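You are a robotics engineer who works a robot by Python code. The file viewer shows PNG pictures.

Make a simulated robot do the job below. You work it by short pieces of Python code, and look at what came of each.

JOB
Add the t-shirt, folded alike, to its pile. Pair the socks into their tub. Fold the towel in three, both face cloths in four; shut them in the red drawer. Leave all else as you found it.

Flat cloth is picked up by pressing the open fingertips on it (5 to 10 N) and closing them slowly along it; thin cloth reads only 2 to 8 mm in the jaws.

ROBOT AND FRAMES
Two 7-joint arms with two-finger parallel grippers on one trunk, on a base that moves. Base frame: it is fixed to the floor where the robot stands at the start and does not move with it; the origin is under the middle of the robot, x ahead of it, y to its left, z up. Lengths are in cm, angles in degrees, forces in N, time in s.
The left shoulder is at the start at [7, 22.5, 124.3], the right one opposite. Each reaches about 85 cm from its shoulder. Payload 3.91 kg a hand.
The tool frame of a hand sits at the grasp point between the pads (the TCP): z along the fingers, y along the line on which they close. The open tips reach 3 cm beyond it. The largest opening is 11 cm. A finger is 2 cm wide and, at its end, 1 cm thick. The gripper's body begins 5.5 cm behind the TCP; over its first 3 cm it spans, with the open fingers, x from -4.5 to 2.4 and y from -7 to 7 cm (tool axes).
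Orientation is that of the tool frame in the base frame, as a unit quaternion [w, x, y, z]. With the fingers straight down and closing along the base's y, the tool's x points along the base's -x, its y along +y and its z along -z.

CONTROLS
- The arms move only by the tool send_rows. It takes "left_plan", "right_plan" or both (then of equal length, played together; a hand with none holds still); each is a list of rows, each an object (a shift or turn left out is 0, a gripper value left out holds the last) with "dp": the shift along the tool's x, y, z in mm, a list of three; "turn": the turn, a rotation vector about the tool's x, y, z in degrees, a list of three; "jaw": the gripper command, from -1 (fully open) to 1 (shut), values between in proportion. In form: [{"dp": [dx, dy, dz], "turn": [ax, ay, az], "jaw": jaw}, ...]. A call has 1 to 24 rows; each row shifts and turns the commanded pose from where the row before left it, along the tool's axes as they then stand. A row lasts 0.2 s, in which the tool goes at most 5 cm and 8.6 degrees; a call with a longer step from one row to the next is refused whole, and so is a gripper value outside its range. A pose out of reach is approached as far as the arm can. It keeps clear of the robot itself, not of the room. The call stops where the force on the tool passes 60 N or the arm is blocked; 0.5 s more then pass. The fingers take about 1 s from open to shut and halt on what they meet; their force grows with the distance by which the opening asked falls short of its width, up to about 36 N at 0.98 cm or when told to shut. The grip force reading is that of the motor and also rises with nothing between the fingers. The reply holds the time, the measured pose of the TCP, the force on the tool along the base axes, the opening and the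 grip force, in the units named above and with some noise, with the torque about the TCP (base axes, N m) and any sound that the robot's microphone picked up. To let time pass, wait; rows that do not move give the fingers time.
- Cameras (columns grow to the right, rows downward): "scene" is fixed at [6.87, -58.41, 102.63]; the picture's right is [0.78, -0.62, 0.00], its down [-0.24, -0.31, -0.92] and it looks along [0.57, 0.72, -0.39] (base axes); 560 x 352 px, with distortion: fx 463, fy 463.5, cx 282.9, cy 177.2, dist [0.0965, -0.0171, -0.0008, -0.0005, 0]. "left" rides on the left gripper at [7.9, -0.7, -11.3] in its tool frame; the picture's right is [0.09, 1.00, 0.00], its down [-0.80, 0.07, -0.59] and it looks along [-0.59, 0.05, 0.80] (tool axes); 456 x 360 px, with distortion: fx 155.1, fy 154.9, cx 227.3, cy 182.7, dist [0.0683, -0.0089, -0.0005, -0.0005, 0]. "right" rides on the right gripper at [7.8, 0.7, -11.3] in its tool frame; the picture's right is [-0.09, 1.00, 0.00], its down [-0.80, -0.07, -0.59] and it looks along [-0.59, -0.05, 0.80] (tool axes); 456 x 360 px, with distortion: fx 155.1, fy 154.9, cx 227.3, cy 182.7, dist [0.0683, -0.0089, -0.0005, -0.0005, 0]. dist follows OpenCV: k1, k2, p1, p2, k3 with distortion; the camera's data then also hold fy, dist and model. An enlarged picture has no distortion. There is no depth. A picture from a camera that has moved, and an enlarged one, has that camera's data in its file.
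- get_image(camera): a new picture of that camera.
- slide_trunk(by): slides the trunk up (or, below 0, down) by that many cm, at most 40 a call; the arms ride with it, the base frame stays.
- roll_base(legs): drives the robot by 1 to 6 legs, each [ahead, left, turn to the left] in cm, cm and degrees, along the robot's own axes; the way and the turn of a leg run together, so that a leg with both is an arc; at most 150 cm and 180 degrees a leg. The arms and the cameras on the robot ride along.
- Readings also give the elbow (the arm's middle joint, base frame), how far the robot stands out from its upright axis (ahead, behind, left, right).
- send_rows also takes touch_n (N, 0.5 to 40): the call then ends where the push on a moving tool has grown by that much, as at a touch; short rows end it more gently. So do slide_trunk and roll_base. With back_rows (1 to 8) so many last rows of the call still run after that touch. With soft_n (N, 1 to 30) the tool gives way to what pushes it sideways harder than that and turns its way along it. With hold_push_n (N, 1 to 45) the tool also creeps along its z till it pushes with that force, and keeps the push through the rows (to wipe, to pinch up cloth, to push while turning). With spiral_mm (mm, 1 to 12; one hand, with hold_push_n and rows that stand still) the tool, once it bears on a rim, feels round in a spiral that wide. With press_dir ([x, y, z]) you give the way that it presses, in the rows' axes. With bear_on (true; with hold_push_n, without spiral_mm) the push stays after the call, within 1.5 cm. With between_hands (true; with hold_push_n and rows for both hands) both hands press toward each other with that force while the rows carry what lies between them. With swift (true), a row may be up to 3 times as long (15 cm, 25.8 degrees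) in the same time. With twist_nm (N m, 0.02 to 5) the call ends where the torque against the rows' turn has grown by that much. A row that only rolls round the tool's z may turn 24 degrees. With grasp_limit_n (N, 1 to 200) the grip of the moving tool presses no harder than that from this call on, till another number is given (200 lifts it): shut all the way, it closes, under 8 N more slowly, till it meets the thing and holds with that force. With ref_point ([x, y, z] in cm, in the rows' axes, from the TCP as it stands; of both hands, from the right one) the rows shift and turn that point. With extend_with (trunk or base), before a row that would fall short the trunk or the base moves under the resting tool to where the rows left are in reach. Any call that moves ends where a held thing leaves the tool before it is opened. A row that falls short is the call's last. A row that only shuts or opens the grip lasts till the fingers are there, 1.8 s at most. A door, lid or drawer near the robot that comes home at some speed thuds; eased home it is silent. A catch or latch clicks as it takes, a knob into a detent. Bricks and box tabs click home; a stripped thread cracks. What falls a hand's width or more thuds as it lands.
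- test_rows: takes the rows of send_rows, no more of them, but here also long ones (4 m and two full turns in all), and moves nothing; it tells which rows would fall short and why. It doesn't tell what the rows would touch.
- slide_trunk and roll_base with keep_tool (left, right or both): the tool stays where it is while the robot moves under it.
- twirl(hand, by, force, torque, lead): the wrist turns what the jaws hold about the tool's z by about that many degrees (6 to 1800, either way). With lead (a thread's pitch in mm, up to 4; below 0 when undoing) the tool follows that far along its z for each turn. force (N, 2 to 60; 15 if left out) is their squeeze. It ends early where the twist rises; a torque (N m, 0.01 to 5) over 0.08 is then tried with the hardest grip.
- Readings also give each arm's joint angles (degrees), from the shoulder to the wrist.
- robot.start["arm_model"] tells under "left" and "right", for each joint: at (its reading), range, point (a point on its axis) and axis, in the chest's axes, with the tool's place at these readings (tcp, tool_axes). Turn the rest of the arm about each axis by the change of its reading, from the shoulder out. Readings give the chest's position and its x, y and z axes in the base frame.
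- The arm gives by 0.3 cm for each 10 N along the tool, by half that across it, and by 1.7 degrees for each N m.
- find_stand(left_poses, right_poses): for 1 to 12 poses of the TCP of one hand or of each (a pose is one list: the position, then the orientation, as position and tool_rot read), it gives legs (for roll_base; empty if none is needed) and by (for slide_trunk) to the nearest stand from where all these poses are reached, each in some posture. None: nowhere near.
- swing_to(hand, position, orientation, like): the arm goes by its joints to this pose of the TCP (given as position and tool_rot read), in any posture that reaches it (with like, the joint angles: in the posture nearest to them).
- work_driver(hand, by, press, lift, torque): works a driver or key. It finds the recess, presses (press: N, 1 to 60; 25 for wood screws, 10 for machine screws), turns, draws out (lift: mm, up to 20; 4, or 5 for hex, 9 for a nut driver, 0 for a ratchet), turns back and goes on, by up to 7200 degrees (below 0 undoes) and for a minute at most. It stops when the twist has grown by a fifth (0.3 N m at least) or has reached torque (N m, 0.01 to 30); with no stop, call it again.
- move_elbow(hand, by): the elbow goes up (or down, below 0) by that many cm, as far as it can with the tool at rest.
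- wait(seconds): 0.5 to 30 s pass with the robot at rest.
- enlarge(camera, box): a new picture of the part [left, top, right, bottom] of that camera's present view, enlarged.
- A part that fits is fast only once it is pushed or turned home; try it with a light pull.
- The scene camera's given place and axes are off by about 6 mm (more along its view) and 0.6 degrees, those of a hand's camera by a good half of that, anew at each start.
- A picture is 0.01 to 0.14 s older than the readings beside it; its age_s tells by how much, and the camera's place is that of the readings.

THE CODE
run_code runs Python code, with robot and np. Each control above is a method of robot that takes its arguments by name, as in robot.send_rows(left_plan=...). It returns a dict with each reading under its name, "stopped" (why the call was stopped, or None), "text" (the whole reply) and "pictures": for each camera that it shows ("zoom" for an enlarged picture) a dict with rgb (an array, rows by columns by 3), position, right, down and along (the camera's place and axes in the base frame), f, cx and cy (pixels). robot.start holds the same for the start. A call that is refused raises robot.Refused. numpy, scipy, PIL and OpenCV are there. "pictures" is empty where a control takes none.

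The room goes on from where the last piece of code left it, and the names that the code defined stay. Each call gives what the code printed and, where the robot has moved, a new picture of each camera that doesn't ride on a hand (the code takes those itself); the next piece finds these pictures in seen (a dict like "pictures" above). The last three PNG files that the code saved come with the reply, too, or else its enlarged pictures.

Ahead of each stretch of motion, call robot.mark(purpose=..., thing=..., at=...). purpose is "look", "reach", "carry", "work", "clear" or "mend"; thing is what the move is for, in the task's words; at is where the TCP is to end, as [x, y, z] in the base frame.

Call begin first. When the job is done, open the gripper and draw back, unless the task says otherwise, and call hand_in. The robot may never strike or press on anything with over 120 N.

Request:
begin()

```text
The code runs in /workdir/runs/start0.
time_s: 0.0
left_position: [36.7, 7.66, 81.25]
left_tool_rot: [-0.001, 0.0, 1.0, 0.001]
left_ft_force: [0.0, 0.0, 0.0]
left_moment: [0.0, 0.0, 0.0]
left_opening: 11.0
left_grasp_force: 0.2
left_joint angles: [-7.4, 4.9, -27.7, 111.6, 3.7, -102.7, 24.5]
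left_elbow: [4.9, 24.1, 94.4]
right_position: [41.34, -30.22, 88.07]
right_tool_rot: [0.0, 0.0, 1.0, 0.0]
right_ft_force: [0.0, 0.0, 0.0]
right_moment: [0.0, 0.0, 0.0]
right_opening: 11.0
right_grasp_force: 0.1
right_joint angles: [92.6, 64.4, -112.4, 110.2, -70.7, -5.8, 134.6]
right_elbow: [21.6, -48.8, 124.3]
trunk travel left (down, up): [-73.8, 20.2]
robot x, y, heading: [0.29, 0.1, -0.1]
stands out: [48.0, 26.0, 31.0, 56.0]
chest position: [0.36, -0.17, 124.33]
chest axes: [[1.0, 0.0, -0.0029], [0.0, 1.0, 0.0013], [0.0029, -0.0013, 1.0]]
at 0 s; pictures: scene
```

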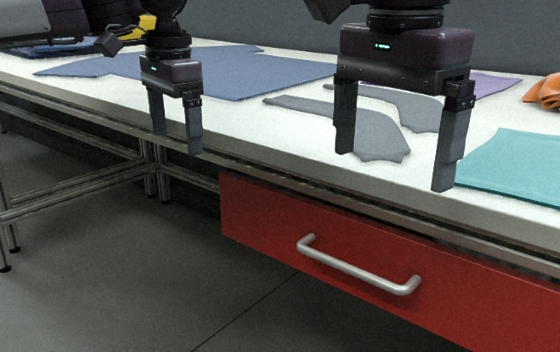

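```python
import json
from PIL import Image
for k,v in robot.start.items():
    if k!='pictures': print(k, v if k!='text' else '')
def save(p,name,scale=2):
    im=Image.fromarray(np.asarray(p['rgb']).astype(np.uint8))
    im=im.resize((im.width*scale,im.height*scale),Image.LANCZOS); im.save(name)
for c in ['left','right','scene']:
    r=robot.get_image(camera=c)
    p=r['pictures'][c]
    print(c,{k:v for k,v in p.items() if k!='rgb'})
    save(p,c+'.png')
```

```text
stopped None
text 
time_s 0.0
left_position [36.7, 7.66, 81.25]
left_tool_rot [-0.001, 0.0, 1.0, 0.001]
left_ft_force [0.0, 0.0, 0.0]
left_moment [0.0, 0.0, 0.0]
left_opening 11.0
left_grasp_force 0.2
left_joint angles [-7.4, 4.9, -27.7, 111.6, 3.7, -102.7, 24.5]
left_elbow [4.9, 24.1, 94.4]
right_position [41.34, -30.22, 88.07]
right_tool_rot [0.0, 0.0, 1.0, 0.0]
right_ft_force [0.0, 0.0, 0.0]
right_moment [0.0, 0.0, 0.0]
right_opening 11.0
right_grasp_force 0.1
right_joint angles [92.6, 64.4, -112.4, 110.2, -70.7, -5.8, 134.6]
right_elbow [21.6, -48.8, 124.3]
trunk travel left (down, up) [-73.8, 20.2]
robot x, y, heading [0.29, 0.1, -0.1]
stands out [48.0, 26.0, 31.0, 56.0]
chest position [0.36, -0.17, 124.33]
chest axes [[1.0, 0.0, -0.0029], [0.0, 1.0, 0.0013], [0.0029, -0.0013, 1.0]]
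arm_model {'left': {'at': [-7.43, 4.9, -27.67, 111.55, 3.66, -102.66, 24.49], 'range': [[-66.0, 170.0], [-23.0, 147.0], [-147.0, 147.0], [2.0, 144.0], [-84.0, 84.0], [-115.0, 115.0], [-172.0, 172.0]], 'point': [[6.63, 15.67, 0.02], [6.63, 22.67, 0.01], [5.5, 23.42, -8.89], [4.6, 24.26, -29.95], [29.48, 10.93, -25.54], [36.14, 7.9, -23.86], [36.16, 7.89, -29.36]], 'axis': [[0.0, -1.0, 0.0013], [0.992, -0.0002, -0.1264], [0.1259, -0.084, 0.9885], [-0.4702, -0.8824, -0.0151], [-0.2038, 0.0919, 0.9747], [-0.4145, -0.9101, -0.0009], [-0.0044, 0.0011, 1.0]], 'slides': [False, False, False, False, False, False, False], 'tcp': [36.22, 7.88, -42.86], 'tool_axes': [[-1.0, 0.0, -0.0044], [0.0, 1.0, -0.0011], [0.0044, -0.0011, -1.0]]}, 'right': {'at': [92.64, 64.42, -112.38, 110.19, -70.69, -5.83, 134.58], 'range': [[-66.0, 170.0], [-23.0, 147.0], [-147.0, 147.0], [2.0, 144.0], [-84.0, 84.0], [-115.0, 115.0], [-172.0, 172.0]], 'point': [[6.63, -15.33, 0.06], [6.63, -22.33, 0.07], [10.52, -30.45, 0.27], [21.28, -48.59, 0.06], [41.21, -30.47, -9.45], [40.72, -29.95, -16.91], [40.75, -29.96, -22.41]], 'axis': [[0.0, -1.0, 0.0013], [0.049, -0.0013, -0.9988], [0.4312, -0.902, 0.0224], [0.2978, 0.1657, 0.9401], [0.6987, -0.7089, -0.0964], [0.7124, 0.7018, 0.0025], [0.0054, -0.002, -1.0]], 'slides': [False, False, False, False, False, False, False], 'tcp': [40.82, -29.98, -35.91], 'tool_axes': [[-1.0, 0.0002, -0.0054], [0.0002, 1.0, -0.002], [0.0054, -0.002, -1.0]]}}
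left {'position': array([28.84,  7.04, 92.59]), 'right': array([-0.0873,  0.9962,  0.0014]), 'down': array([0.8016, 0.0694, 0.5939]), 'along': array([ 0.5916,  0.0529, -0.8045]), 'f': 155.1, 'cx': 227.3, 'cy': 182.7, 'fy': 154.9, 'dist': array([ 0.0683, -0.0089, -0.0005, -0.0005,  0.    ]), 'model': 'radial', 'age_s': 0.04}
right {'position': array([ 33.43, -29.63,  99.32]), 'right': array([8.880e-02, 9.961e-01, 4.000e-04]), 'down': array([ 0.8008, -0.0717,  0.5947]), 'along': array([ 0.5923, -0.0524, -0.804 ]), 'f': 155.1, 'cx': 227.3, 'cy': 182.7, 'fy': 154.9, 'dist': array([ 0.0683, -0.0089, -0.0005, -0.0005,  0.    ]), 'model': 'radial', 'age_s': 0.018}
scene {'position': array([  6.87, -58.41, 102.63]), 'right': array([ 0.7831, -0.6218,  0.    ]), 'down': array([-0.2445, -0.3079, -0.9195]), 'along': array([ 0.5718,  0.7201, -0.3932]), 'f': 463.0, 'cx': 282.9, 'cy': 177.2, 'fy': 463.5, 'dist': array([ 0.0965, -0.0171, -0.0008, -0.0005,  0.    ]), 'model': 'radial', 'age_s': 0.042}
at 0 s; pictures: left.png, right.png, scene.png
```

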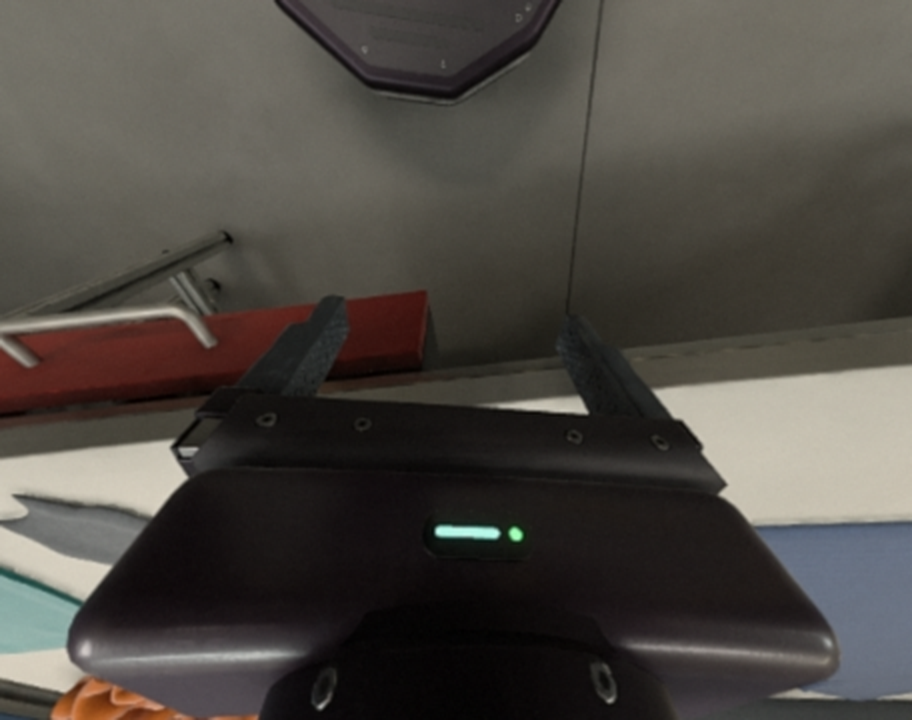

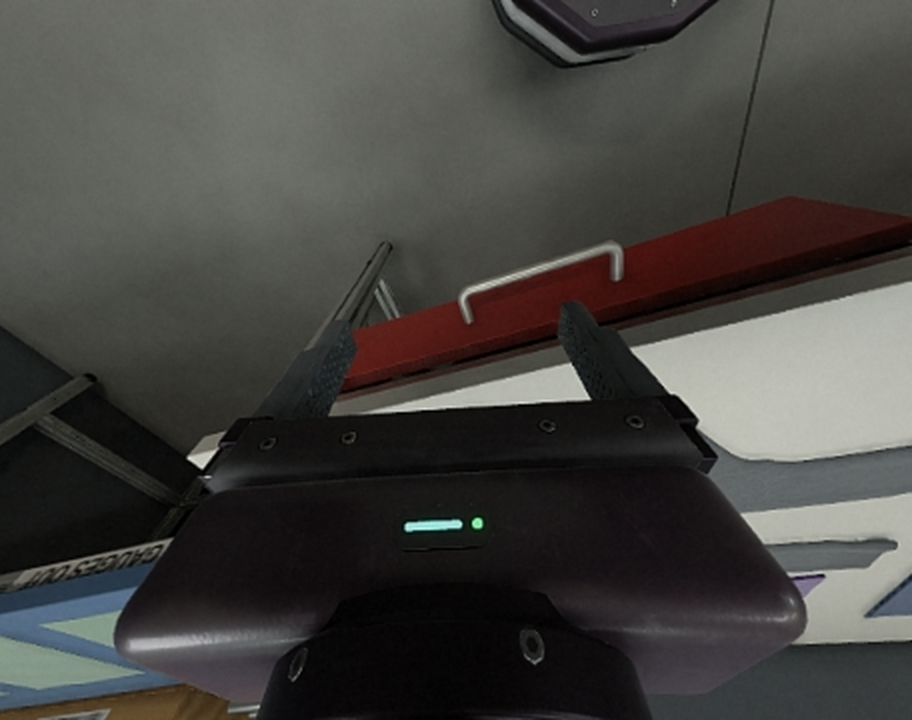

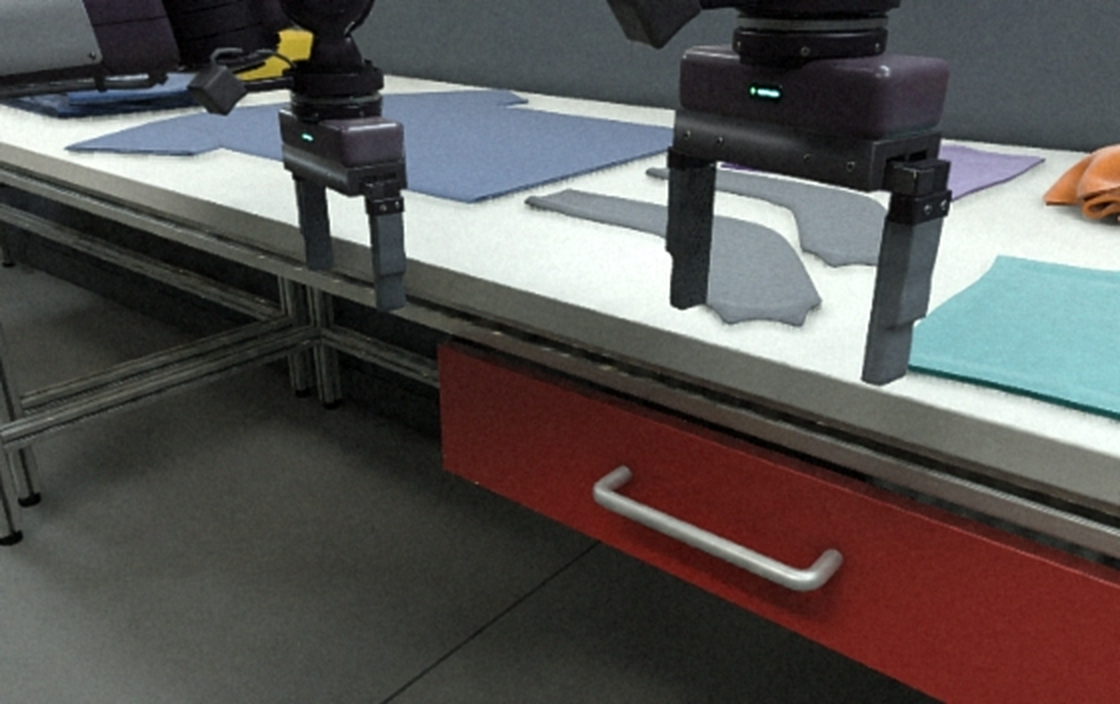

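```python
import time
def zoom(cam,box,name):
    r=robot.enlarge(camera=cam,box=box)
    p=r['pictures']['zoom']
    Image.fromarray(np.asarray(p['rgb']).astype(np.uint8)).save(name)
    print(name,p['rgb'].shape,{k:v for k,v in p.items() if k!='rgb'})
    return p
z1=zoom('scene',[0,0,200,125],'z1.png')
z2=zoom('scene',[170,20,400,165],'z2.png')
z3=zoom('scene',[340,50,560,230],'z3.png')
```

```text
z1.png (350, 560, 3) {'position': array([  6.87, -58.41, 102.63]), 'right': array([ 0.7831, -0.6218,  0.    ]), 'down': array([-0.2445, -0.3079, -0.9195]), 'along': array([ 0.5718,  0.7201, -0.3932]), 'f': 1310.7, 'cx': 782.5, 'cy': 492.4, 'age_s': 0.042}
z2.png (350, 560, 3) {'position': array([  6.87, -58.41, 102.63]), 'right': array([ 0.7831, -0.6218,  0.    ]), 'down': array([-0.2445, -0.3079, -0.9195]), 'along': array([ 0.5718,  0.7201, -0.3932]), 'f': 1132.0, 'cx': 274.7, 'cy': 379.5, 'age_s': 0.042}
z3.png (350, 560, 3) {'position': array([  6.87, -58.41, 102.63]), 'right': array([ 0.7831, -0.6218,  0.    ]), 'down': array([-0.2445, -0.3079, -0.9195]), 'along': array([ 0.5718,  0.7201, -0.3932]), 'f': 907.3, 'cx': 10.4, 'cy': 246.7, 'age_s': 0.042}
at 0 s; pictures: z1.png, z2.png, z3.png
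```

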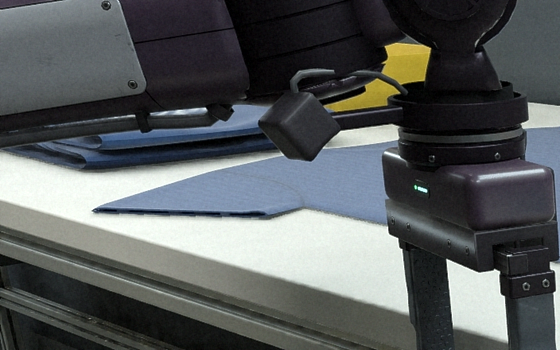

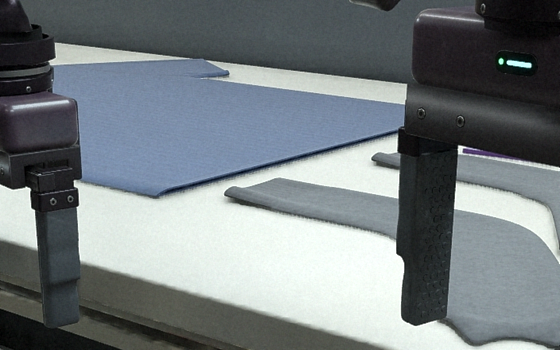

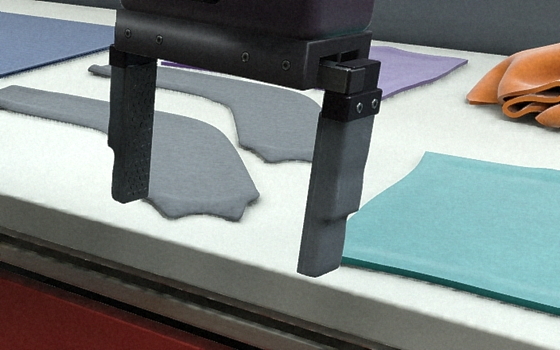

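```python
import cv2
from scipy.spatial.transform import Rotation as Rot
np.set_printoptions(precision=2,suppress=True,linewidth=150)
def camK(p):
    return np.array([[p['f'],0,p['cx']],[0,p.get('fy',p['f']),p['cy']],[0,0,1.]]), np.array(p.get('dist',np.zeros(5)),float)
def camR(p):
    R=np.array([p['right'],p['down'],p['along']],float)
    u,s,vt=np.linalg.svd(R); return u@vt
def ray(p,uv):
    K,d=camK(p)
    n=cv2.undistortPoints(np.array(uv,float).reshape(-1,1,2),K,d).reshape(-1,2)
    v=np.c_[n,np.ones(len(n))]@camR(p)
    return v/np.linalg.norm(v,axis=1,keepdims=True)
def bp(p,uv,z):
    v=ray(p,uv); o=np.array(p['position'],float)
    t=(z-o[2])/v[:,2]
    return (o+v*t[:,None]).squeeze()
def proj(p,X):
    X=np.array(X,float).reshape(-1,3)
    K,d=camK(p)
    c=(X-np.array(p['position'],float))@camR(p).T
    x=c[:,0]/c[:,2]; y=c[:,1]/c[:,2]; r2=x*x+y*y
    k=1+d[0]*r2+d[1]*r2*r2
    xd=x*k+2*d[2]*x*y+d[3]*(r2+2*x*x); yd=y*k+d[2]*(r2+2*y*y)+2*d[3]*x*y
    uv=np.c_[K[0,0]*xd+K[0,2],K[1,1]*yd+K[1,2]]
    uv[(c[:,2]<=0)|(r2>5.5)]=-1000
    return uv
def tri(obs):
    A=np.zeros((3,3));b=np.zeros(3)
    for p,uv in obs:
        v=ray(p,uv)[0];o=np.array(p['position'],float);M=np.eye(3)-np.outer(v,v);A+=M;b+=M@o
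    X=np.linalg.solve(A,b)
    return X,[float(np.linalg.norm(proj(p,X)[0]-uv).round(1)) for p,uv in obs]
P0={c:robot.get_image(camera=c)['pictures'][c] for c in ['left','right','scene']}
S,L,Rr=P0['scene'],P0['left'],P0['right']
h=lambda a,b:(a/2-0.25,b/2-0.25)
print('handle left root',tri([(S,h(625,472)),(L,h(210,345)),(Rr,h(617,278))]))
print('handle right root',tri([(S,h(833,556)),(L,h(33,362)),(Rr,h(468,321))]))
print('drawer lower left',tri([(S,h(444,468)),(L,h(428,291)),(Rr,h(793,196))]))
print('sock2 cuff',tri([(S,h(647,173)),(Rr,h(897,545))]))
print('purple',tri([(S,h(722,165)),(Rr,h(826,575))]))
print('sock1 toe',tri([(S,h(728,322)),(L,h(12,494))]))
print('shirt hem corner',tri([(S,h(470,202)),(L,h(700,527))]))
```

```text
handle left root (array([ 47.13, -14.17,  67.55]), [2.4, 1.4, 1.0])
handle right root (array([ 50.57, -29.95,  67.53]), [3.0, 1.7, 1.3])
drawer lower left (array([43.01,  5.24, 60.52]), [2.2, 1.8, 0.2])
sock2 cuff (array([75.02, 14.11, 81.39]), [1.7, 2.4])
purple (array([86.67, 14.42, 80.37]), [3.0, 2.6])
sock1 toe (array([ 51.18, -19.79,  80.02]), [2.1, 2.9])
shirt hem corner (array([70.83, 44.  , 71.51]), [6.9, 7.6])
at 0 s; pictures: none, as the robot has not moved
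```

```python
from PIL import ImageDraw
def ortho(p,xr,yr,z,s=6,name=None,grid=10,F=None):
    # image: up = +x, left = +y ; F optional frame (origin xy, heading deg)
    xs=np.arange(xr[1],xr[0],-1/s); ys=np.arange(yr[1],yr[0],-1/s)
    X,Y=np.meshgrid(xs,ys,indexing='ij')
    if F is not None:
        a=np.radians(F[2]);X,Y=F[0]+np.cos(a)*X-np.sin(a)*Y,F[1]+np.sin(a)*X+np.cos(a)*Y
    uv=proj(p,np.c_[X.ravel(),Y.ravel(),np.full(X.size,z)]).astype(np.float32)
    im=cv2.remap(np.asarray(p['rgb']).astype(np.uint8),uv[:,0].reshape(X.shape),uv[:,1].reshape(X.shape),cv2.INTER_CUBIC)
    if name is None: return im
    drawgrid(im,xr,yr,s,name,grid); return im
def drawgrid(im,xr,yr,s,name,grid=10,pts=None):
    I=Image.fromarray(im);d=ImageDraw.Draw(I,'RGBA')
    if grid:
        for x in np.arange(np.ceil(xr[0]/grid)*grid,xr[1]+.01,grid):
            v=(xr[1]-x)*s;d.line([(0,v),(I.width,v)],fill=(255,0,0,70));d.text((2,v+1),'%g'%x,fill=(255,40,40,255))
        for y in np.arange(np.ceil(yr[0]/grid)*grid,yr[1]+.01,grid):
            u=(yr[1]-y)*s;d.line([(u,0),(u,I.height)],fill=(255,0,0,70));d.text((u+2,2),'%g'%y,fill=(255,40,40,255))
    if pts is not None:
        for q in pts:
            u=(yr[1]-q[1])*s;v=(xr[1]-q[0])*s;d.ellipse([u-3,v-3,u+3,v+3],outline=(255,255,0,255))
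    I.save(name)
ortho(S,[0,130],[-60,160],80,5,'o.png')
```

```text
at 0 s; pictures: o.png
```

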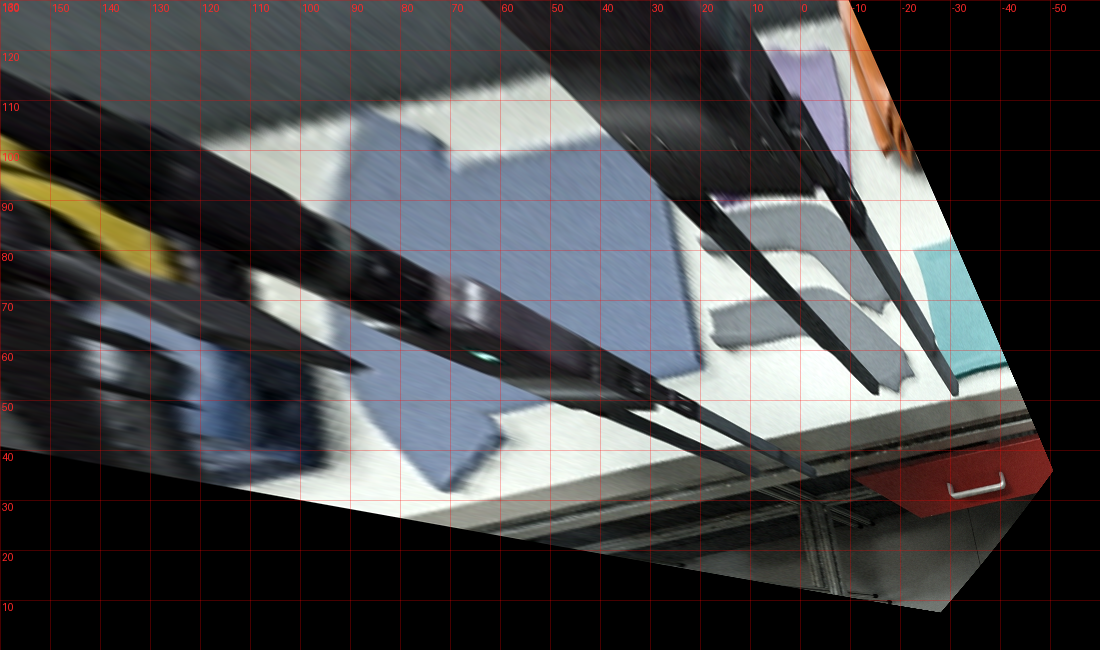

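```python
r=robot.get_image(camera='scene'); print([k for k in r.keys()]); print(r['text'])
ST=dict(robot.start)
def upd(r):
    for k,v in r.items():
        if k not in('pictures',): ST[k]=v
    return r
def q2R(q): return Rot.from_quat([q[1],q[2],q[3],q[0]])
def R2q(R):
    q=R.as_quat(); return [float(q[3]),float(q[0]),float(q[1]),float(q[2])]
def pose(hand): return np.array(ST[hand+'_position'],float), q2R(ST[hand+'_tool_rot'])
RD=q2R([0,0,1,0])
def ori(yaw=0,pitch=0,roll=0):
    # yaw about base z; pitch>0 : fingers lean forward (along yaw dir); roll>0: fingers lean to the left
    return Rot.from_euler('z',yaw,degrees=True)*Rot.from_euler('y',-pitch,degrees=True)*Rot.from_euler('x',roll,degrees=True)*RD
def rows_from(p0,R0,poses):
    rows=[];p=np.array(p0,float);R=R0
    for (p1,R1,j) in poses:
        row={'dp':[float(v) for v in R.inv().apply(np.array(p1)-p)*10],'turn':[float(v) for v in np.degrees((R.inv()*R1).as_rotvec())]}
        if j is not None: row['jaw']=float(j)
        rows.append(row);p=np.array(p1,float);R=R1
    return rows
def slerp(R0,R1,t): return R0*Rot.from_rotvec((R0.inv()*R1).as_rotvec()*t)
def nsteps(p0,R0,p1,R1,step=4.0,ang=7.5):
    return max(1,int(np.ceil(np.linalg.norm(np.array(p1)-p0)/step)),int(np.ceil(np.degrees((R0.inv()*R1).magnitude())/ang)))
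def seg(p0,R0,p1,R1,n,j=None):
    return [(p0+(np.array(p1)-p0)*(i/n),slerp(R0,R1,i/n),j) for i in range(1,n+1)]
def brief(r=None):
    s='t=%.1f '%ST['time_s']
    for hd in('left','right'):
        p,R=pose(hd)
        s+='\n %s p=%s z=%s y=%s F=%s open=%.2f grip=%.1f elbow=%s j=%s'%(hd,p,R.apply([0,0,1]),R.apply([0,1,0]),np.array(ST[hd+'_ft_force']),ST[hd+'_opening'],ST[hd+'_grasp_force'],ST[hd+'_elbow'],ST[hd+'_joint angles'])
    s+='\n base=%s chest=%s out=%s stopped=%s'%(ST['robot x, y, heading'],ST['chest position'],ST['stands out'],ST.get('stopped'))
    print(s)
pl,Rl=pose('left');pr,Rr_=pose('right')
tl=(np.array([36,32,120.]),ori(35,25)); tr=(np.array([44,-28,120.]),ori(5,25))
n=12
rl=rows_from(pl,Rl,seg(pl,Rl,*tl,n)); rr=rows_from(pr,Rr_,seg(pr,Rr_,*tr,n))
print(robot.test_rows(left_plan=rl,right_plan=rr)['text'])
```

```text
['stopped', 'text', 'taken', 'pictures']
taken
left hand would fall short: row 4, 5, 6, 7, 8, 9, 10, 11, 12 (row 4: the arm would meet the robot's body; short by 3.7 cm and 3.0 degrees; the last pose is in reach with the trunk moved by 5.0 cm; with extend_with the robot looks for a place from which the rows are in reach)
at 0 s; pictures: scene
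```

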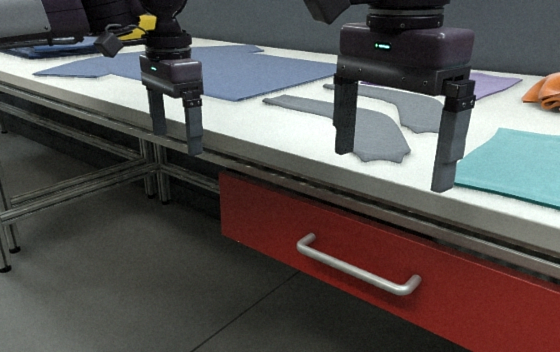

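```python
AM=robot.start['arm_model']
def fk(hand,q,full=False):
    m=AM[hand];R=np.eye(3);t=np.zeros(3);pts=[];axs=[]
    for i in range(7):
        a=np.array(m['axis'][i]);a=a/np.linalg.norm(a);c=np.array(m['point'][i])
        pts.append(R@c+t);axs.append(R@a)
        Ri=Rot.from_rotvec(a*np.radians(q[i]-m['at'][i])).as_matrix()
        t=R@(c-Ri@c)+t;R=R@Ri
    p=R@np.array(m['tcp'])+t; Rt=R@np.array(m['tool_axes']).T
    return (p,Rt,np.array(pts),np.array(axs)) if full else (p,Rt)
def ik(hand,p,R,q0,it=60,margin=3):
    q=np.array(q0,float);rg=np.array(AM[hand]['range']);Rm=R.as_matrix()
    for _ in range(it):
        pp,Rt,pts,axs=fk(hand,q,True)
        e=np.r_[p-pp,Rot.from_matrix(Rm@Rt.T).as_rotvec()*20]
        if np.linalg.norm(e)<0.05: break
        J=np.r_[np.cross(axs,pp-pts).T,axs.T*20]
        dq=J.T@np.linalg.solve(J@J.T+4*np.eye(6),e)
        s=np.abs(dq).max()
        if s>0.3:dq*=0.3/s
        q=np.clip(q+np.degrees(dq),rg[:,0]+margin,rg[:,1]-margin)
    return q,np.linalg.norm(e)
for hd in('left','right'):
    print(fk(hd,np.zeros(7),True))
for tl in [(np.array([46,34,112.]),ori(25,30)),(np.array([50,30,116.]),ori(25,35)),(np.array([50,34,105.]),ori(25,30)),(np.array([52,36,120.]),ori(30,40))]:
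    rl=rows_from(pl,Rl,seg(pl,Rl,*tl,14)); print(robot.test_rows(left_plan=rl)['text'])
```

```text
(array([  6.89,  22.55, -85.  ]), array([[-1.,  0.,  0.],
       [ 0.,  1., -0.],
       [-0., -0., -1.]]), array([[  6.63,  15.67,   0.02],
       [  6.63,  22.67,   0.01],
       [  6.66,  22.65,  -8.99],
       [  8.72,  22.62, -29.99],
       [  6.81,  22.58, -58.49],
       [  6.83,  22.58, -66.  ],
       [  6.85,  22.56, -71.5 ]]), array([[ 0., -1.,  0.],
       [ 1., -0.,  0.],
       [-0.,  0.,  1.],
       [-0., -1.,  0.],
       [ 1., -0.,  0.],
       [-0., -1.,  0.],
       [-0.,  0.,  1.]]))
(array([  6.89, -22.43, -84.92]), array([[-1., -0.,  0.],
       [-0.,  1., -0.],
       [-0., -0., -1.]]), array([[  6.63, -15.33,   0.06],
       [  6.63, -22.33,   0.07],
       [  6.66, -22.33,  -8.94],
       [  8.72, -22.36, -29.93],
       [  6.81, -22.4 , -58.43],
       [  6.83, -22.41, -65.92],
       [  6.85, -22.42, -71.42]]), array([[ 0., -1.,  0.],
       [-1., -0., -0.],
       [ 0., -0., -1.],
       [ 0., -1.,  0.],
       [-1., -0., -0.],
       [ 0., -1.,  0.],
       [ 0., -0., -1.]]))
left hand would fall short: row 5, 6, 7, 8, 9, 10, 11, 12, 13, 14 (row 5: the arm would meet the robot's body; short by 2.0 cm and 2.0 degrees; another posture of the arm reaches the last pose; with extend_with the robot looks for a place from which the rows are in reach)
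left hand would fall short: row 6, 7, 8, 9, 10, 11, 12, 13, 14 (row 6: the arm would meet the robot's body; short by 2.7 cm and 3.0 degrees; another posture of the arm reaches the last pose; with extend_with the robot looks for a place from which the rows are in reach)
left hand would fall short: row 7, 8, 9, 10, 11, 12, 13, 14 (row 7: the arm would meet the robot's body; short by 1.7 cm and 2.0 degrees; another posture of the arm reaches the last pose; with extend_with the robot looks for a place from which the rows are in reach)
left hand would fall short: row 5, 6, 7, 8, 9, 10, 11, 12, 13, 14 (row 5: the arm would meet the robot's body; short by 2.4 cm and 2.0 degrees; another posture of the arm reaches the last pose; with extend_with the robot looks for a place from which the rows are in reach)
at 0 s; pictures: scene
```

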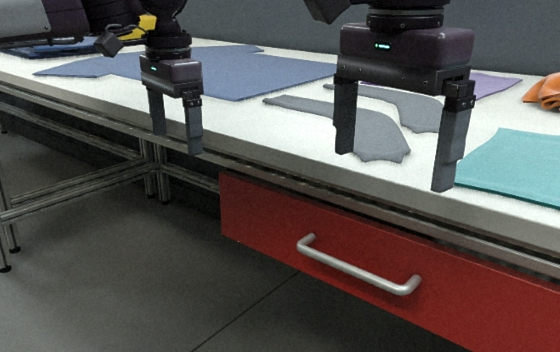

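```python
def chest():
    return np.array(ST['chest position'],float),Rot.from_matrix(np.array(ST['chest axes'],float).T)
def ikw(hand,p,R,q0=None,ch=None):
    c,Rc=ch or chest()
    if q0 is None:q0=ST[hand+'_joint angles']
    return ik(hand,Rc.inv().apply(np.array(p,float)-c),Rc.inv()*R,q0)
robot.mark(purpose='look',thing='the table with the t-shirt, pile, socks and cloths',at=[44,32,122])
r=upd(robot.slide_trunk(by=16)); brief()
tl=(np.array([44,32,122.]),ori(25,25))
for q0 in ([92,64,-112,110,-70,-6,134],[60,50,-70,110,-50,-50,60],[40,30,-40,110,-30,-90,30]):
    q,e=ikw('left',*tl,q0); print(q,e,fk('left',q,True)[2][3])
```

```text
t=2.5 
 left p=[36.71  7.59 97.19] z=[-0.  0. -1.] y=[0. 1. 0.] F=[ 1.9  1.6 -0.1] open=11.00 grip=0.0 elbow=[4.9, 24.1, 110.4] j=[-7.4, 4.9, -27.8, 111.4, 3.6, -102.6, 24.6]
 right p=[ 41.36 -30.3  104.03] z=[-0.  0. -1.] y=[0. 1. 0.] F=[-2.6 -1.9 -0.9] open=11.00 grip=0.1 elbow=[21.6, -48.8, 140.3] j=[92.6, 64.5, -112.5, 110.2, -70.6, -5.8, 134.5]
 base=[0.29, 0.1, -0.1] chest=[0.44, -0.2, 140.35] out=[48.0, 26.0, 31.0, 56.0] stopped=None
[ 134.22   69.14 -126.08  128.76  -81.     -9.64  169.  ] 0.6015353828107711 [16.17 50.14  7.68]
[ 131.27   69.85 -122.63  128.64  -81.    -10.18  169.  ] 1.13284570119445 [16.28 50.26  7.06]
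[   9.76    6.14   11.46  133.59   -3.33 -112.     16.03] 3.859488366419486 [ 13.7   26.23 -29.  ]
at 3 s; pictures: scene
```

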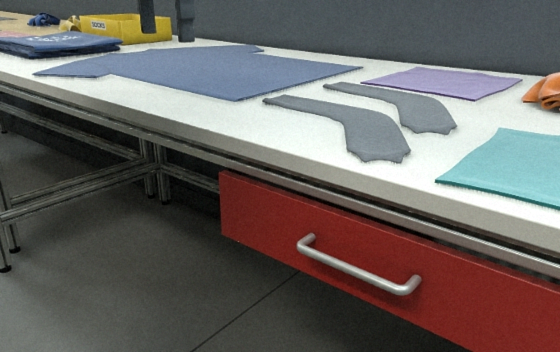

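```python
S=robot.get_image(camera='scene')['pictures']['scene']
z1=zoom('scene',[0,5,110,75],'z1.png');save(z1,'z1.png')
z2=zoom('scene',[70,0,180,70],'z2.png');save(z2,'z2.png')
ortho(S,[0,130],[-60,200],80,4.5,'o.png')
```

```text
z1.png (350, 560, 3) {'position': array([  6.87, -58.41, 102.63]), 'right': array([ 0.78, -0.62,  0.  ]), 'down': array([-0.24, -0.31, -0.92]), 'along': array([ 0.57,  0.72, -0.39]), 'f': 2338.2, 'cx': 1394.6, 'cy': 846.7, 'age_s': 0.041}
z2.png (350, 560, 3) {'position': array([  6.87, -58.41, 102.63]), 'right': array([ 0.78, -0.62,  0.  ]), 'down': array([-0.24, -0.31, -0.92]), 'along': array([ 0.57,  0.72, -0.39]), 'f': 2338.2, 'cx': 1059.8, 'cy': 877.3, 'age_s': 0.041}
at 3 s; pictures: z1.png, z2.png, o.png
```

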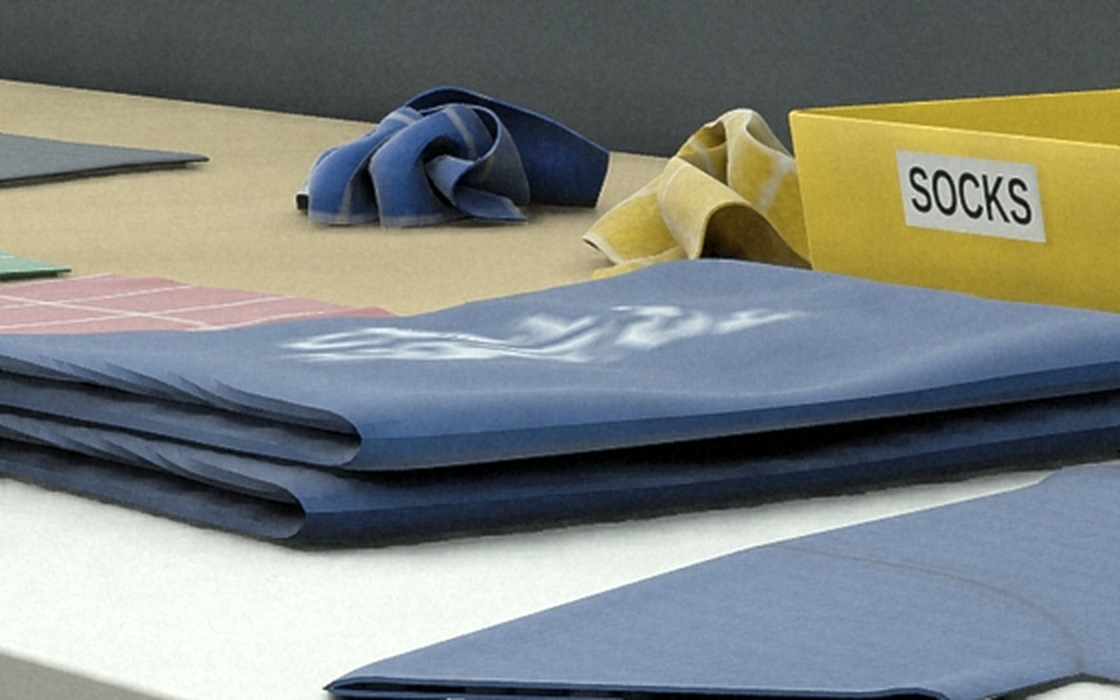

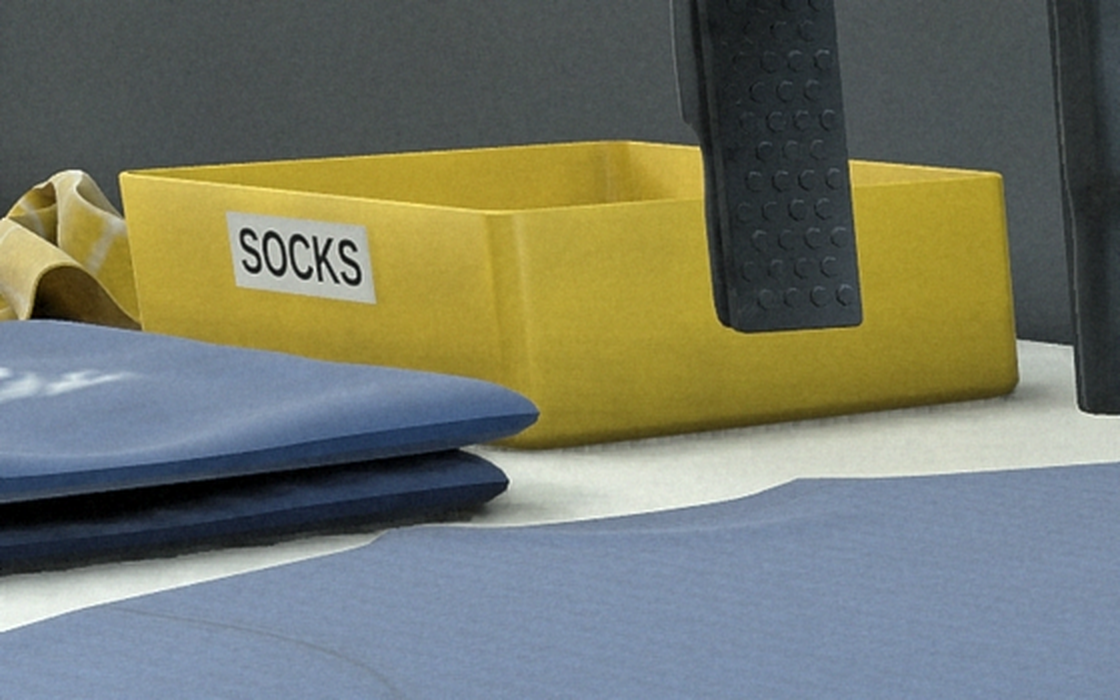

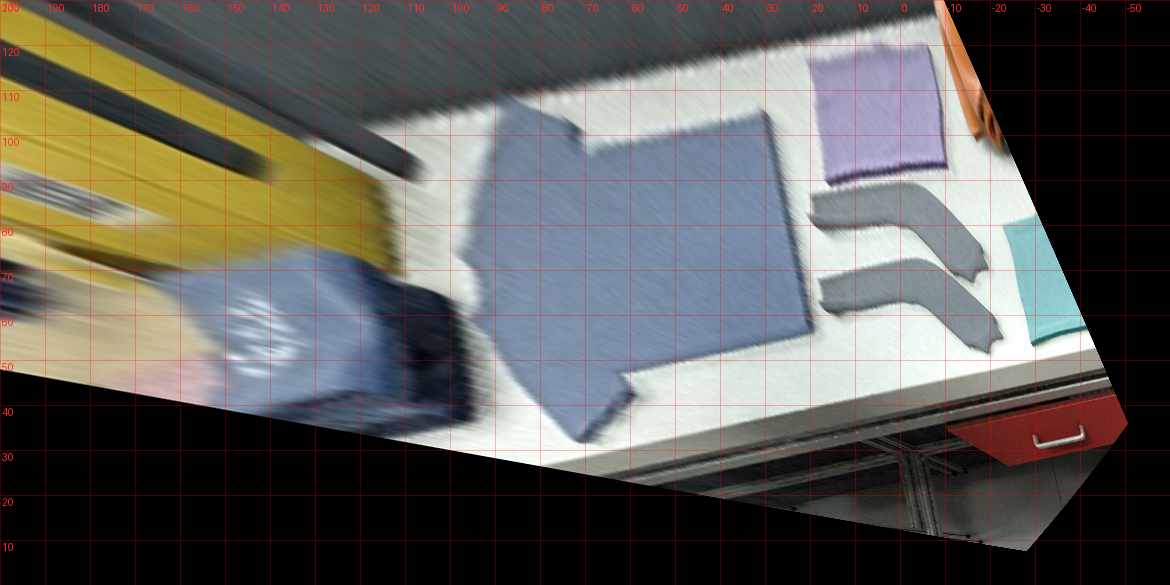

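```python
rng=np.random.default_rng(0)
def iks(hand,p,R,ch=None,n=40):
    rg=np.array(AM[hand]['range']);out=[]
    for i in range(n):
        q,e=ikw(hand,p,R,rng.uniform(rg[:,0]*0.8,rg[:,1]*0.8),ch)
        if e<0.1:
            m=np.minimum(q-rg[:,0],rg[:,1]-q).min()
            out.append((m,q,fk(hand,q,True)[2][3]))
    out.sort(key=lambda t:-t[0]);return out
for tl in [(np.array([54,32,118.]),ori(10,30)),(np.array([52,30,116.]),ori(0,30))]:
    for m,q,e in iks('left',*tl)[:14]: print(round(m),q,e)
    print()
pr,Rr_=pose('right')
for tr in [(np.array([54,-32,118.]),ori(0,30)),(np.array([54,-36,120.]),ori(-10,32))]:
    rr=rows_from(pr,Rr_,seg(pr,Rr_,*tr,7)); print(robot.test_rows(right_plan=rr)['text'], ikw('right',*tr))
```

```text
20 [ 112.81   65.83 -115.48  111.13  -64.43  -17.23  142.05] [19.8  49.31  4.63]
17 [-48.61 121.19  40.13 112.42 -54.34 -11.67 147.23] [20.09 47.69  9.86]
17 [-39.31 129.75  25.44 113.49 -44.73  -7.44 152.41] [20.55 45.22 14.22]
15 [ 101.2    67.49 -101.27  110.56  -68.78  -20.02  139.98] [19.75 49.64  2.22]
13 [  16.35    0.04   14.47  115.63   -7.45 -101.65    1.91] [ 17.02  23.15 -28.21]
13 [  16.73   -1.04   15.81  115.56  -11.38 -101.74    4.19] [ 17.2   22.62 -28.14]
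13 [  15.38    7.69    5.47  115.31   18.54 -102.    -12.89] [ 16.51  26.83 -28.08]
13 [  17.9    -3.58   19.02  115.25  -20.68 -102.08    9.54] [ 17.73  21.4  -27.91]
5 [  22.51   26.87  -16.05  110.08   71.21 -109.8   -41.16] [ 18.82  35.7  -24.19]
5 [ 70.88  66.26 -64.41 108.75 -79.33 -27.27 135.37] [19.91 49.4  -3.66]
3 [-63.   115.2   59.34 111.33 -62.66 -16.13 142.93] [19.84 49.1   5.6 ]
3 [  35.08  -20.     44.35  108.95  -78.01 -112.     39.46] [ 24.34  13.68 -22.56]
3 [  35.08  -20.     44.35  108.95  -78.01 -112.     39.46] [ 24.34  13.68 -22.56]
3 [  35.08  -20.     44.36  108.95  -78.02 -112.     39.46] [ 24.35  13.68 -22.56]

21 [-39.39 126.22  23.38 117.89 -39.84  -9.53 142.28] [19.66 46.43 13.04]
18 [ 87.14  71.57 -88.67 115.12 -66.18 -21.54 128.86] [18.01 50.5  -0.51]
17 [ 83.56  71.53 -84.53 114.93 -67.16 -22.01 128.36] [17.98 50.49 -1.08]
15 [ 78.62  71.35 -78.77 114.74 -68.54 -22.82 127.7 ] [17.95 50.47 -1.87]
15 [  12.51   -8.29   18.75  119.37  -10.8  -100.32   -9.71] [ 15.01  18.93 -28.63]
14 [  12.91   -9.14   19.85  119.29  -13.87 -100.41   -7.98] [ 15.19  18.52 -28.52]
14 [  10.87    4.04    4.89  118.64   28.94 -101.21  -31.78] [ 14.32  24.9  -28.98]
14 [  10.97    4.75    4.16  118.51   31.01 -101.36  -32.9 ] [ 14.36  25.25 -28.93]
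13 [  13.3    -9.9    20.83  119.22  -16.53 -100.5    -6.51] [ 15.36  18.16 -28.41]
13 [ 69.27  70.54 -67.79 114.38 -71.3  -24.54 126.49] [17.9  50.34 -3.44]
12 [  12.58   11.53   -2.5   117.02   49.67 -103.45  -42.95] [ 15.07  28.53 -28.25]
11 [-34.62 135.7   13.43 118.64 -30.29  -6.82 147.58] [20.56 43.32 16.85]
11 [ 64.34  69.8  -61.89 114.12 -72.92 -25.53 125.79] [17.89 50.21 -4.35]
10 [  15.15  -12.77   24.75  118.76  -26.74 -101.06   -0.93] [ 16.16  16.81 -27.9 ]

every row is in reach (array([ 104.51,   70.42, -105.41,  110.77,  -63.24,  -15.12,  127.45]), np.float64(0.005106397373367689))
every row is in reach (array([ 107.25,   73.29, -105.06,  110.21,  -67.08,  -17.84,  133.69]), np.float64(0.00454757001470893))
at 3 s; pictures: scene
```

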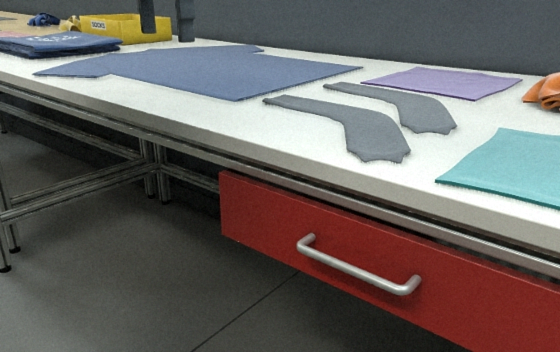

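```python
robot.mark(purpose='look',thing='the towel, face cloths and socks',at=[54,-34,119])
pr,Rr_=pose('right');tr=(np.array([54,-34,119.]),ori(0,30))
r=upd(robot.send_rows(right_plan=rows_from(pr,Rr_,seg(pr,Rr_,*tr,6))))
robot.mark(purpose='look',thing='the t-shirt',at=[54,32,118])
r=upd(robot.swing_to(hand='left',position=[54,32,118],orientation=R2q(ori(10,30)),like=[100,67,-100,110,-68,-20,140]))
print(r['text']);brief()
def img(c): return robot.get_image(camera=c)['pictures'][c]
L1=img('left');R1=img('right')
def saveflip(p,name,scale=2):
    im=Image.fromarray(np.asarray(p['rgb']).astype(np.uint8)).rotate(180)
    im.resize((im.width*scale,im.height*scale),Image.LANCZOS).save(name)
saveflip(L1,'l.png');saveflip(R1,'r.png')
```

```text
time_s: 9.6
left_position: [54.02, 31.95, 117.95]
left_tool_rot: [0.256, -0.083, 0.963, 0.023]
left_ft_force: [0.6, -0.8, 1.3]
left_moment: [0.3, 0.19, 0.28]
left_opening: 11.0
left_grasp_force: 0.0
left_joint angles: [98.8, 68.1, -98.0, 111.2, -70.2, -20.5, 139.8]
left_elbow: [19.9, 49.6, 142.1]
right_position: [53.8, -33.64, 119.19]
right_tool_rot: [0.259, -0.001, 0.966, 0.0]
right_ft_force: [0.9, -0.2, -1.7]
right_moment: [-0.05, -0.1, 0.11]
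right_opening: 11.0
right_grasp_force: 0.1
right_joint angles: [105.5, 73.5, -103.6, 111.3, -65.3, -13.6, 125.1]
right_elbow: [17.1, -50.7, 142.7]
trunk travel left (down, up): [-89.8, 4.2]
robot x, y, heading: [0.29, 0.1, -0.1]
stands out: [57.0, 26.0, 57.0, 58.0]
chest position: [0.51, -0.01, 140.33]
chest axes: [[1.0, 0.0, -0.0037], [0.0, 1.0, 0.0001], [0.0037, -0.0001, 1.0]]
t=9.6 
 left p=[ 54.02  31.95 117.95] z=[ 0.49  0.09 -0.87] y=[-0.17  0.99  0.  ] F=[ 0.6 -0.8  1.3] open=11.00 grip=0.0 elbow=[19.9, 49.6, 142.1] j=[98.8, 68.1, -98.0, 111.2, -70.2, -20.5, 139.8]
 right p=[ 53.8  -33.64 119.19] z=[ 0.5   0.   -0.87] y=[-0.  1. -0.] F=[ 0.9 -0.2 -1.7] open=11.00 grip=0.1 elbow=[17.1, -50.7, 142.7] j=[105.5, 73.5, -103.6, 111.3, -65.3, -13.6, 125.1]
 base=[0.29, 0.1, -0.1] chest=[0.51, -0.01, 140.33] out=[57.0, 26.0, 57.0, 58.0] stopped=None
at 10 s; pictures: scene, l.png, r.png
```

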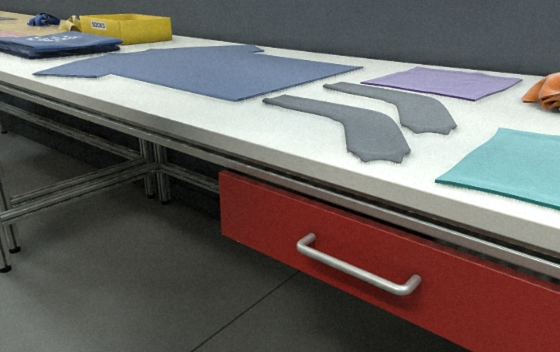

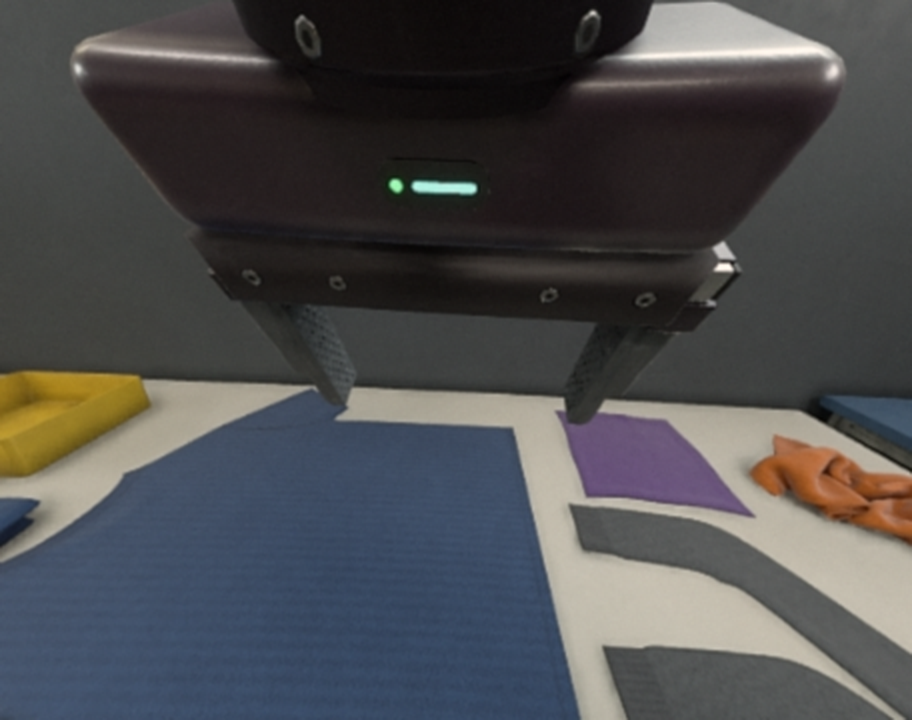

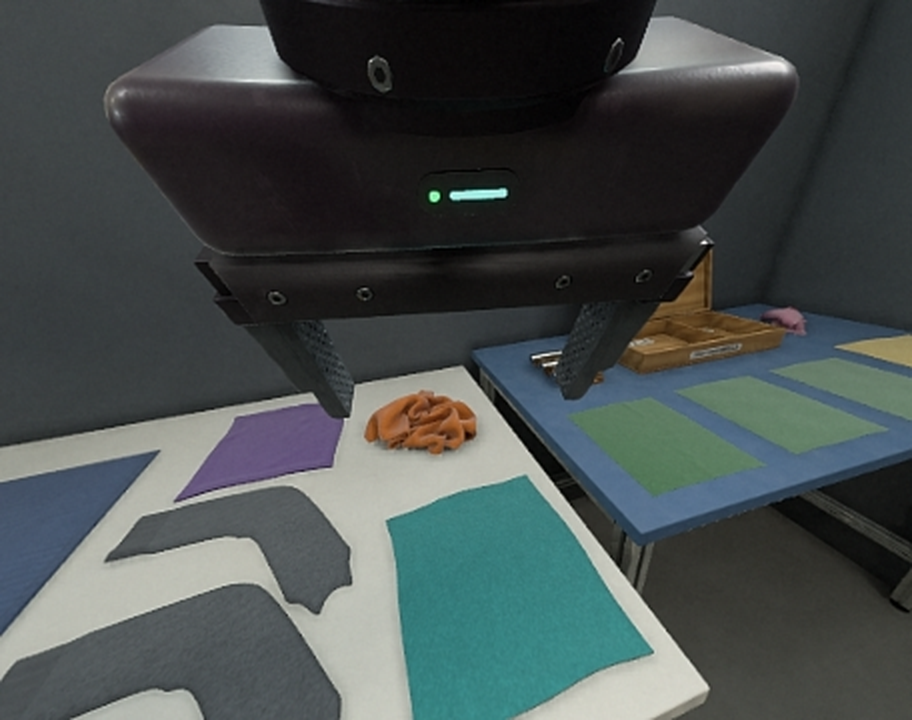

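```python
S=seen['scene'] if 'scene' in seen else img('scene')
fl=lambda a,b:((911-a)/2-0.25,(719-b)/2-0.25)
print('hem far',tri([(S,(362,68)),(L1,fl(513,428)),(R1,fl(159,451))]))
print('purple near left',tri([(S,(361,83)),(L1,fl(586,496)),(R1,fl(175,500))]))
print('purple near right',tri([(S,(475,99.5)),(L1,fl(754,516)),(R1,fl(333,466))]))
print('sock2 cuff',tri([(S,(323,86.5)),(L1,fl(583,550)),(R1,fl(104,561))]))
print('teal far left',tri([(S,(499,128.5)),(R1,fl(386,520))]))
print('table corners', bp(R1,[fl(463,366),fl(709,689),fl(650,714)],80), bp(R1,[fl(639,531),fl(471,351)],80))
TF=(43.6,0,12.0)
a=ortho(L1,[-10,95],[-70,130],80,5,F=TF);b=ortho(R1,[-10,95],[-70,130],80,5,F=TF);c=ortho(S,[-10,95],[-70,130],80,5,F=TF)
drawgrid(a,[-10,95],[-70,130],5,'a.png');drawgrid(b,[-10,95],[-70,130],5,'b.png');drawgrid(c,[-10,95],[-70,130],5,'c.png')
```

```text
hem far (array([102.99,  28.94,  79.82]), [2.1, 0.8, 1.0])
purple near left (array([87.81, 15.19, 79.98]), [2.4, 1.6, 0.9])
purple near right (array([ 92.02, -10.54,  80.14]), [3.4, 1.3, 0.9])
sock2 cuff (array([77.41, 16.97, 80.27]), [2.7, 2.5, 0.9])
teal far left (array([ 78.82, -22.78,  80.  ]), [2.9, 1.4])
table corners [[133.24 -40.35  80.  ]
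 [ 56.8  -57.42  80.  ]
 [ 55.55 -50.64  80.  ]] [[ 72.95 -61.01  80.  ]
 [145.23 -44.46  80.  ]]
at 10 s; pictures: a.png, b.png, c.png
```

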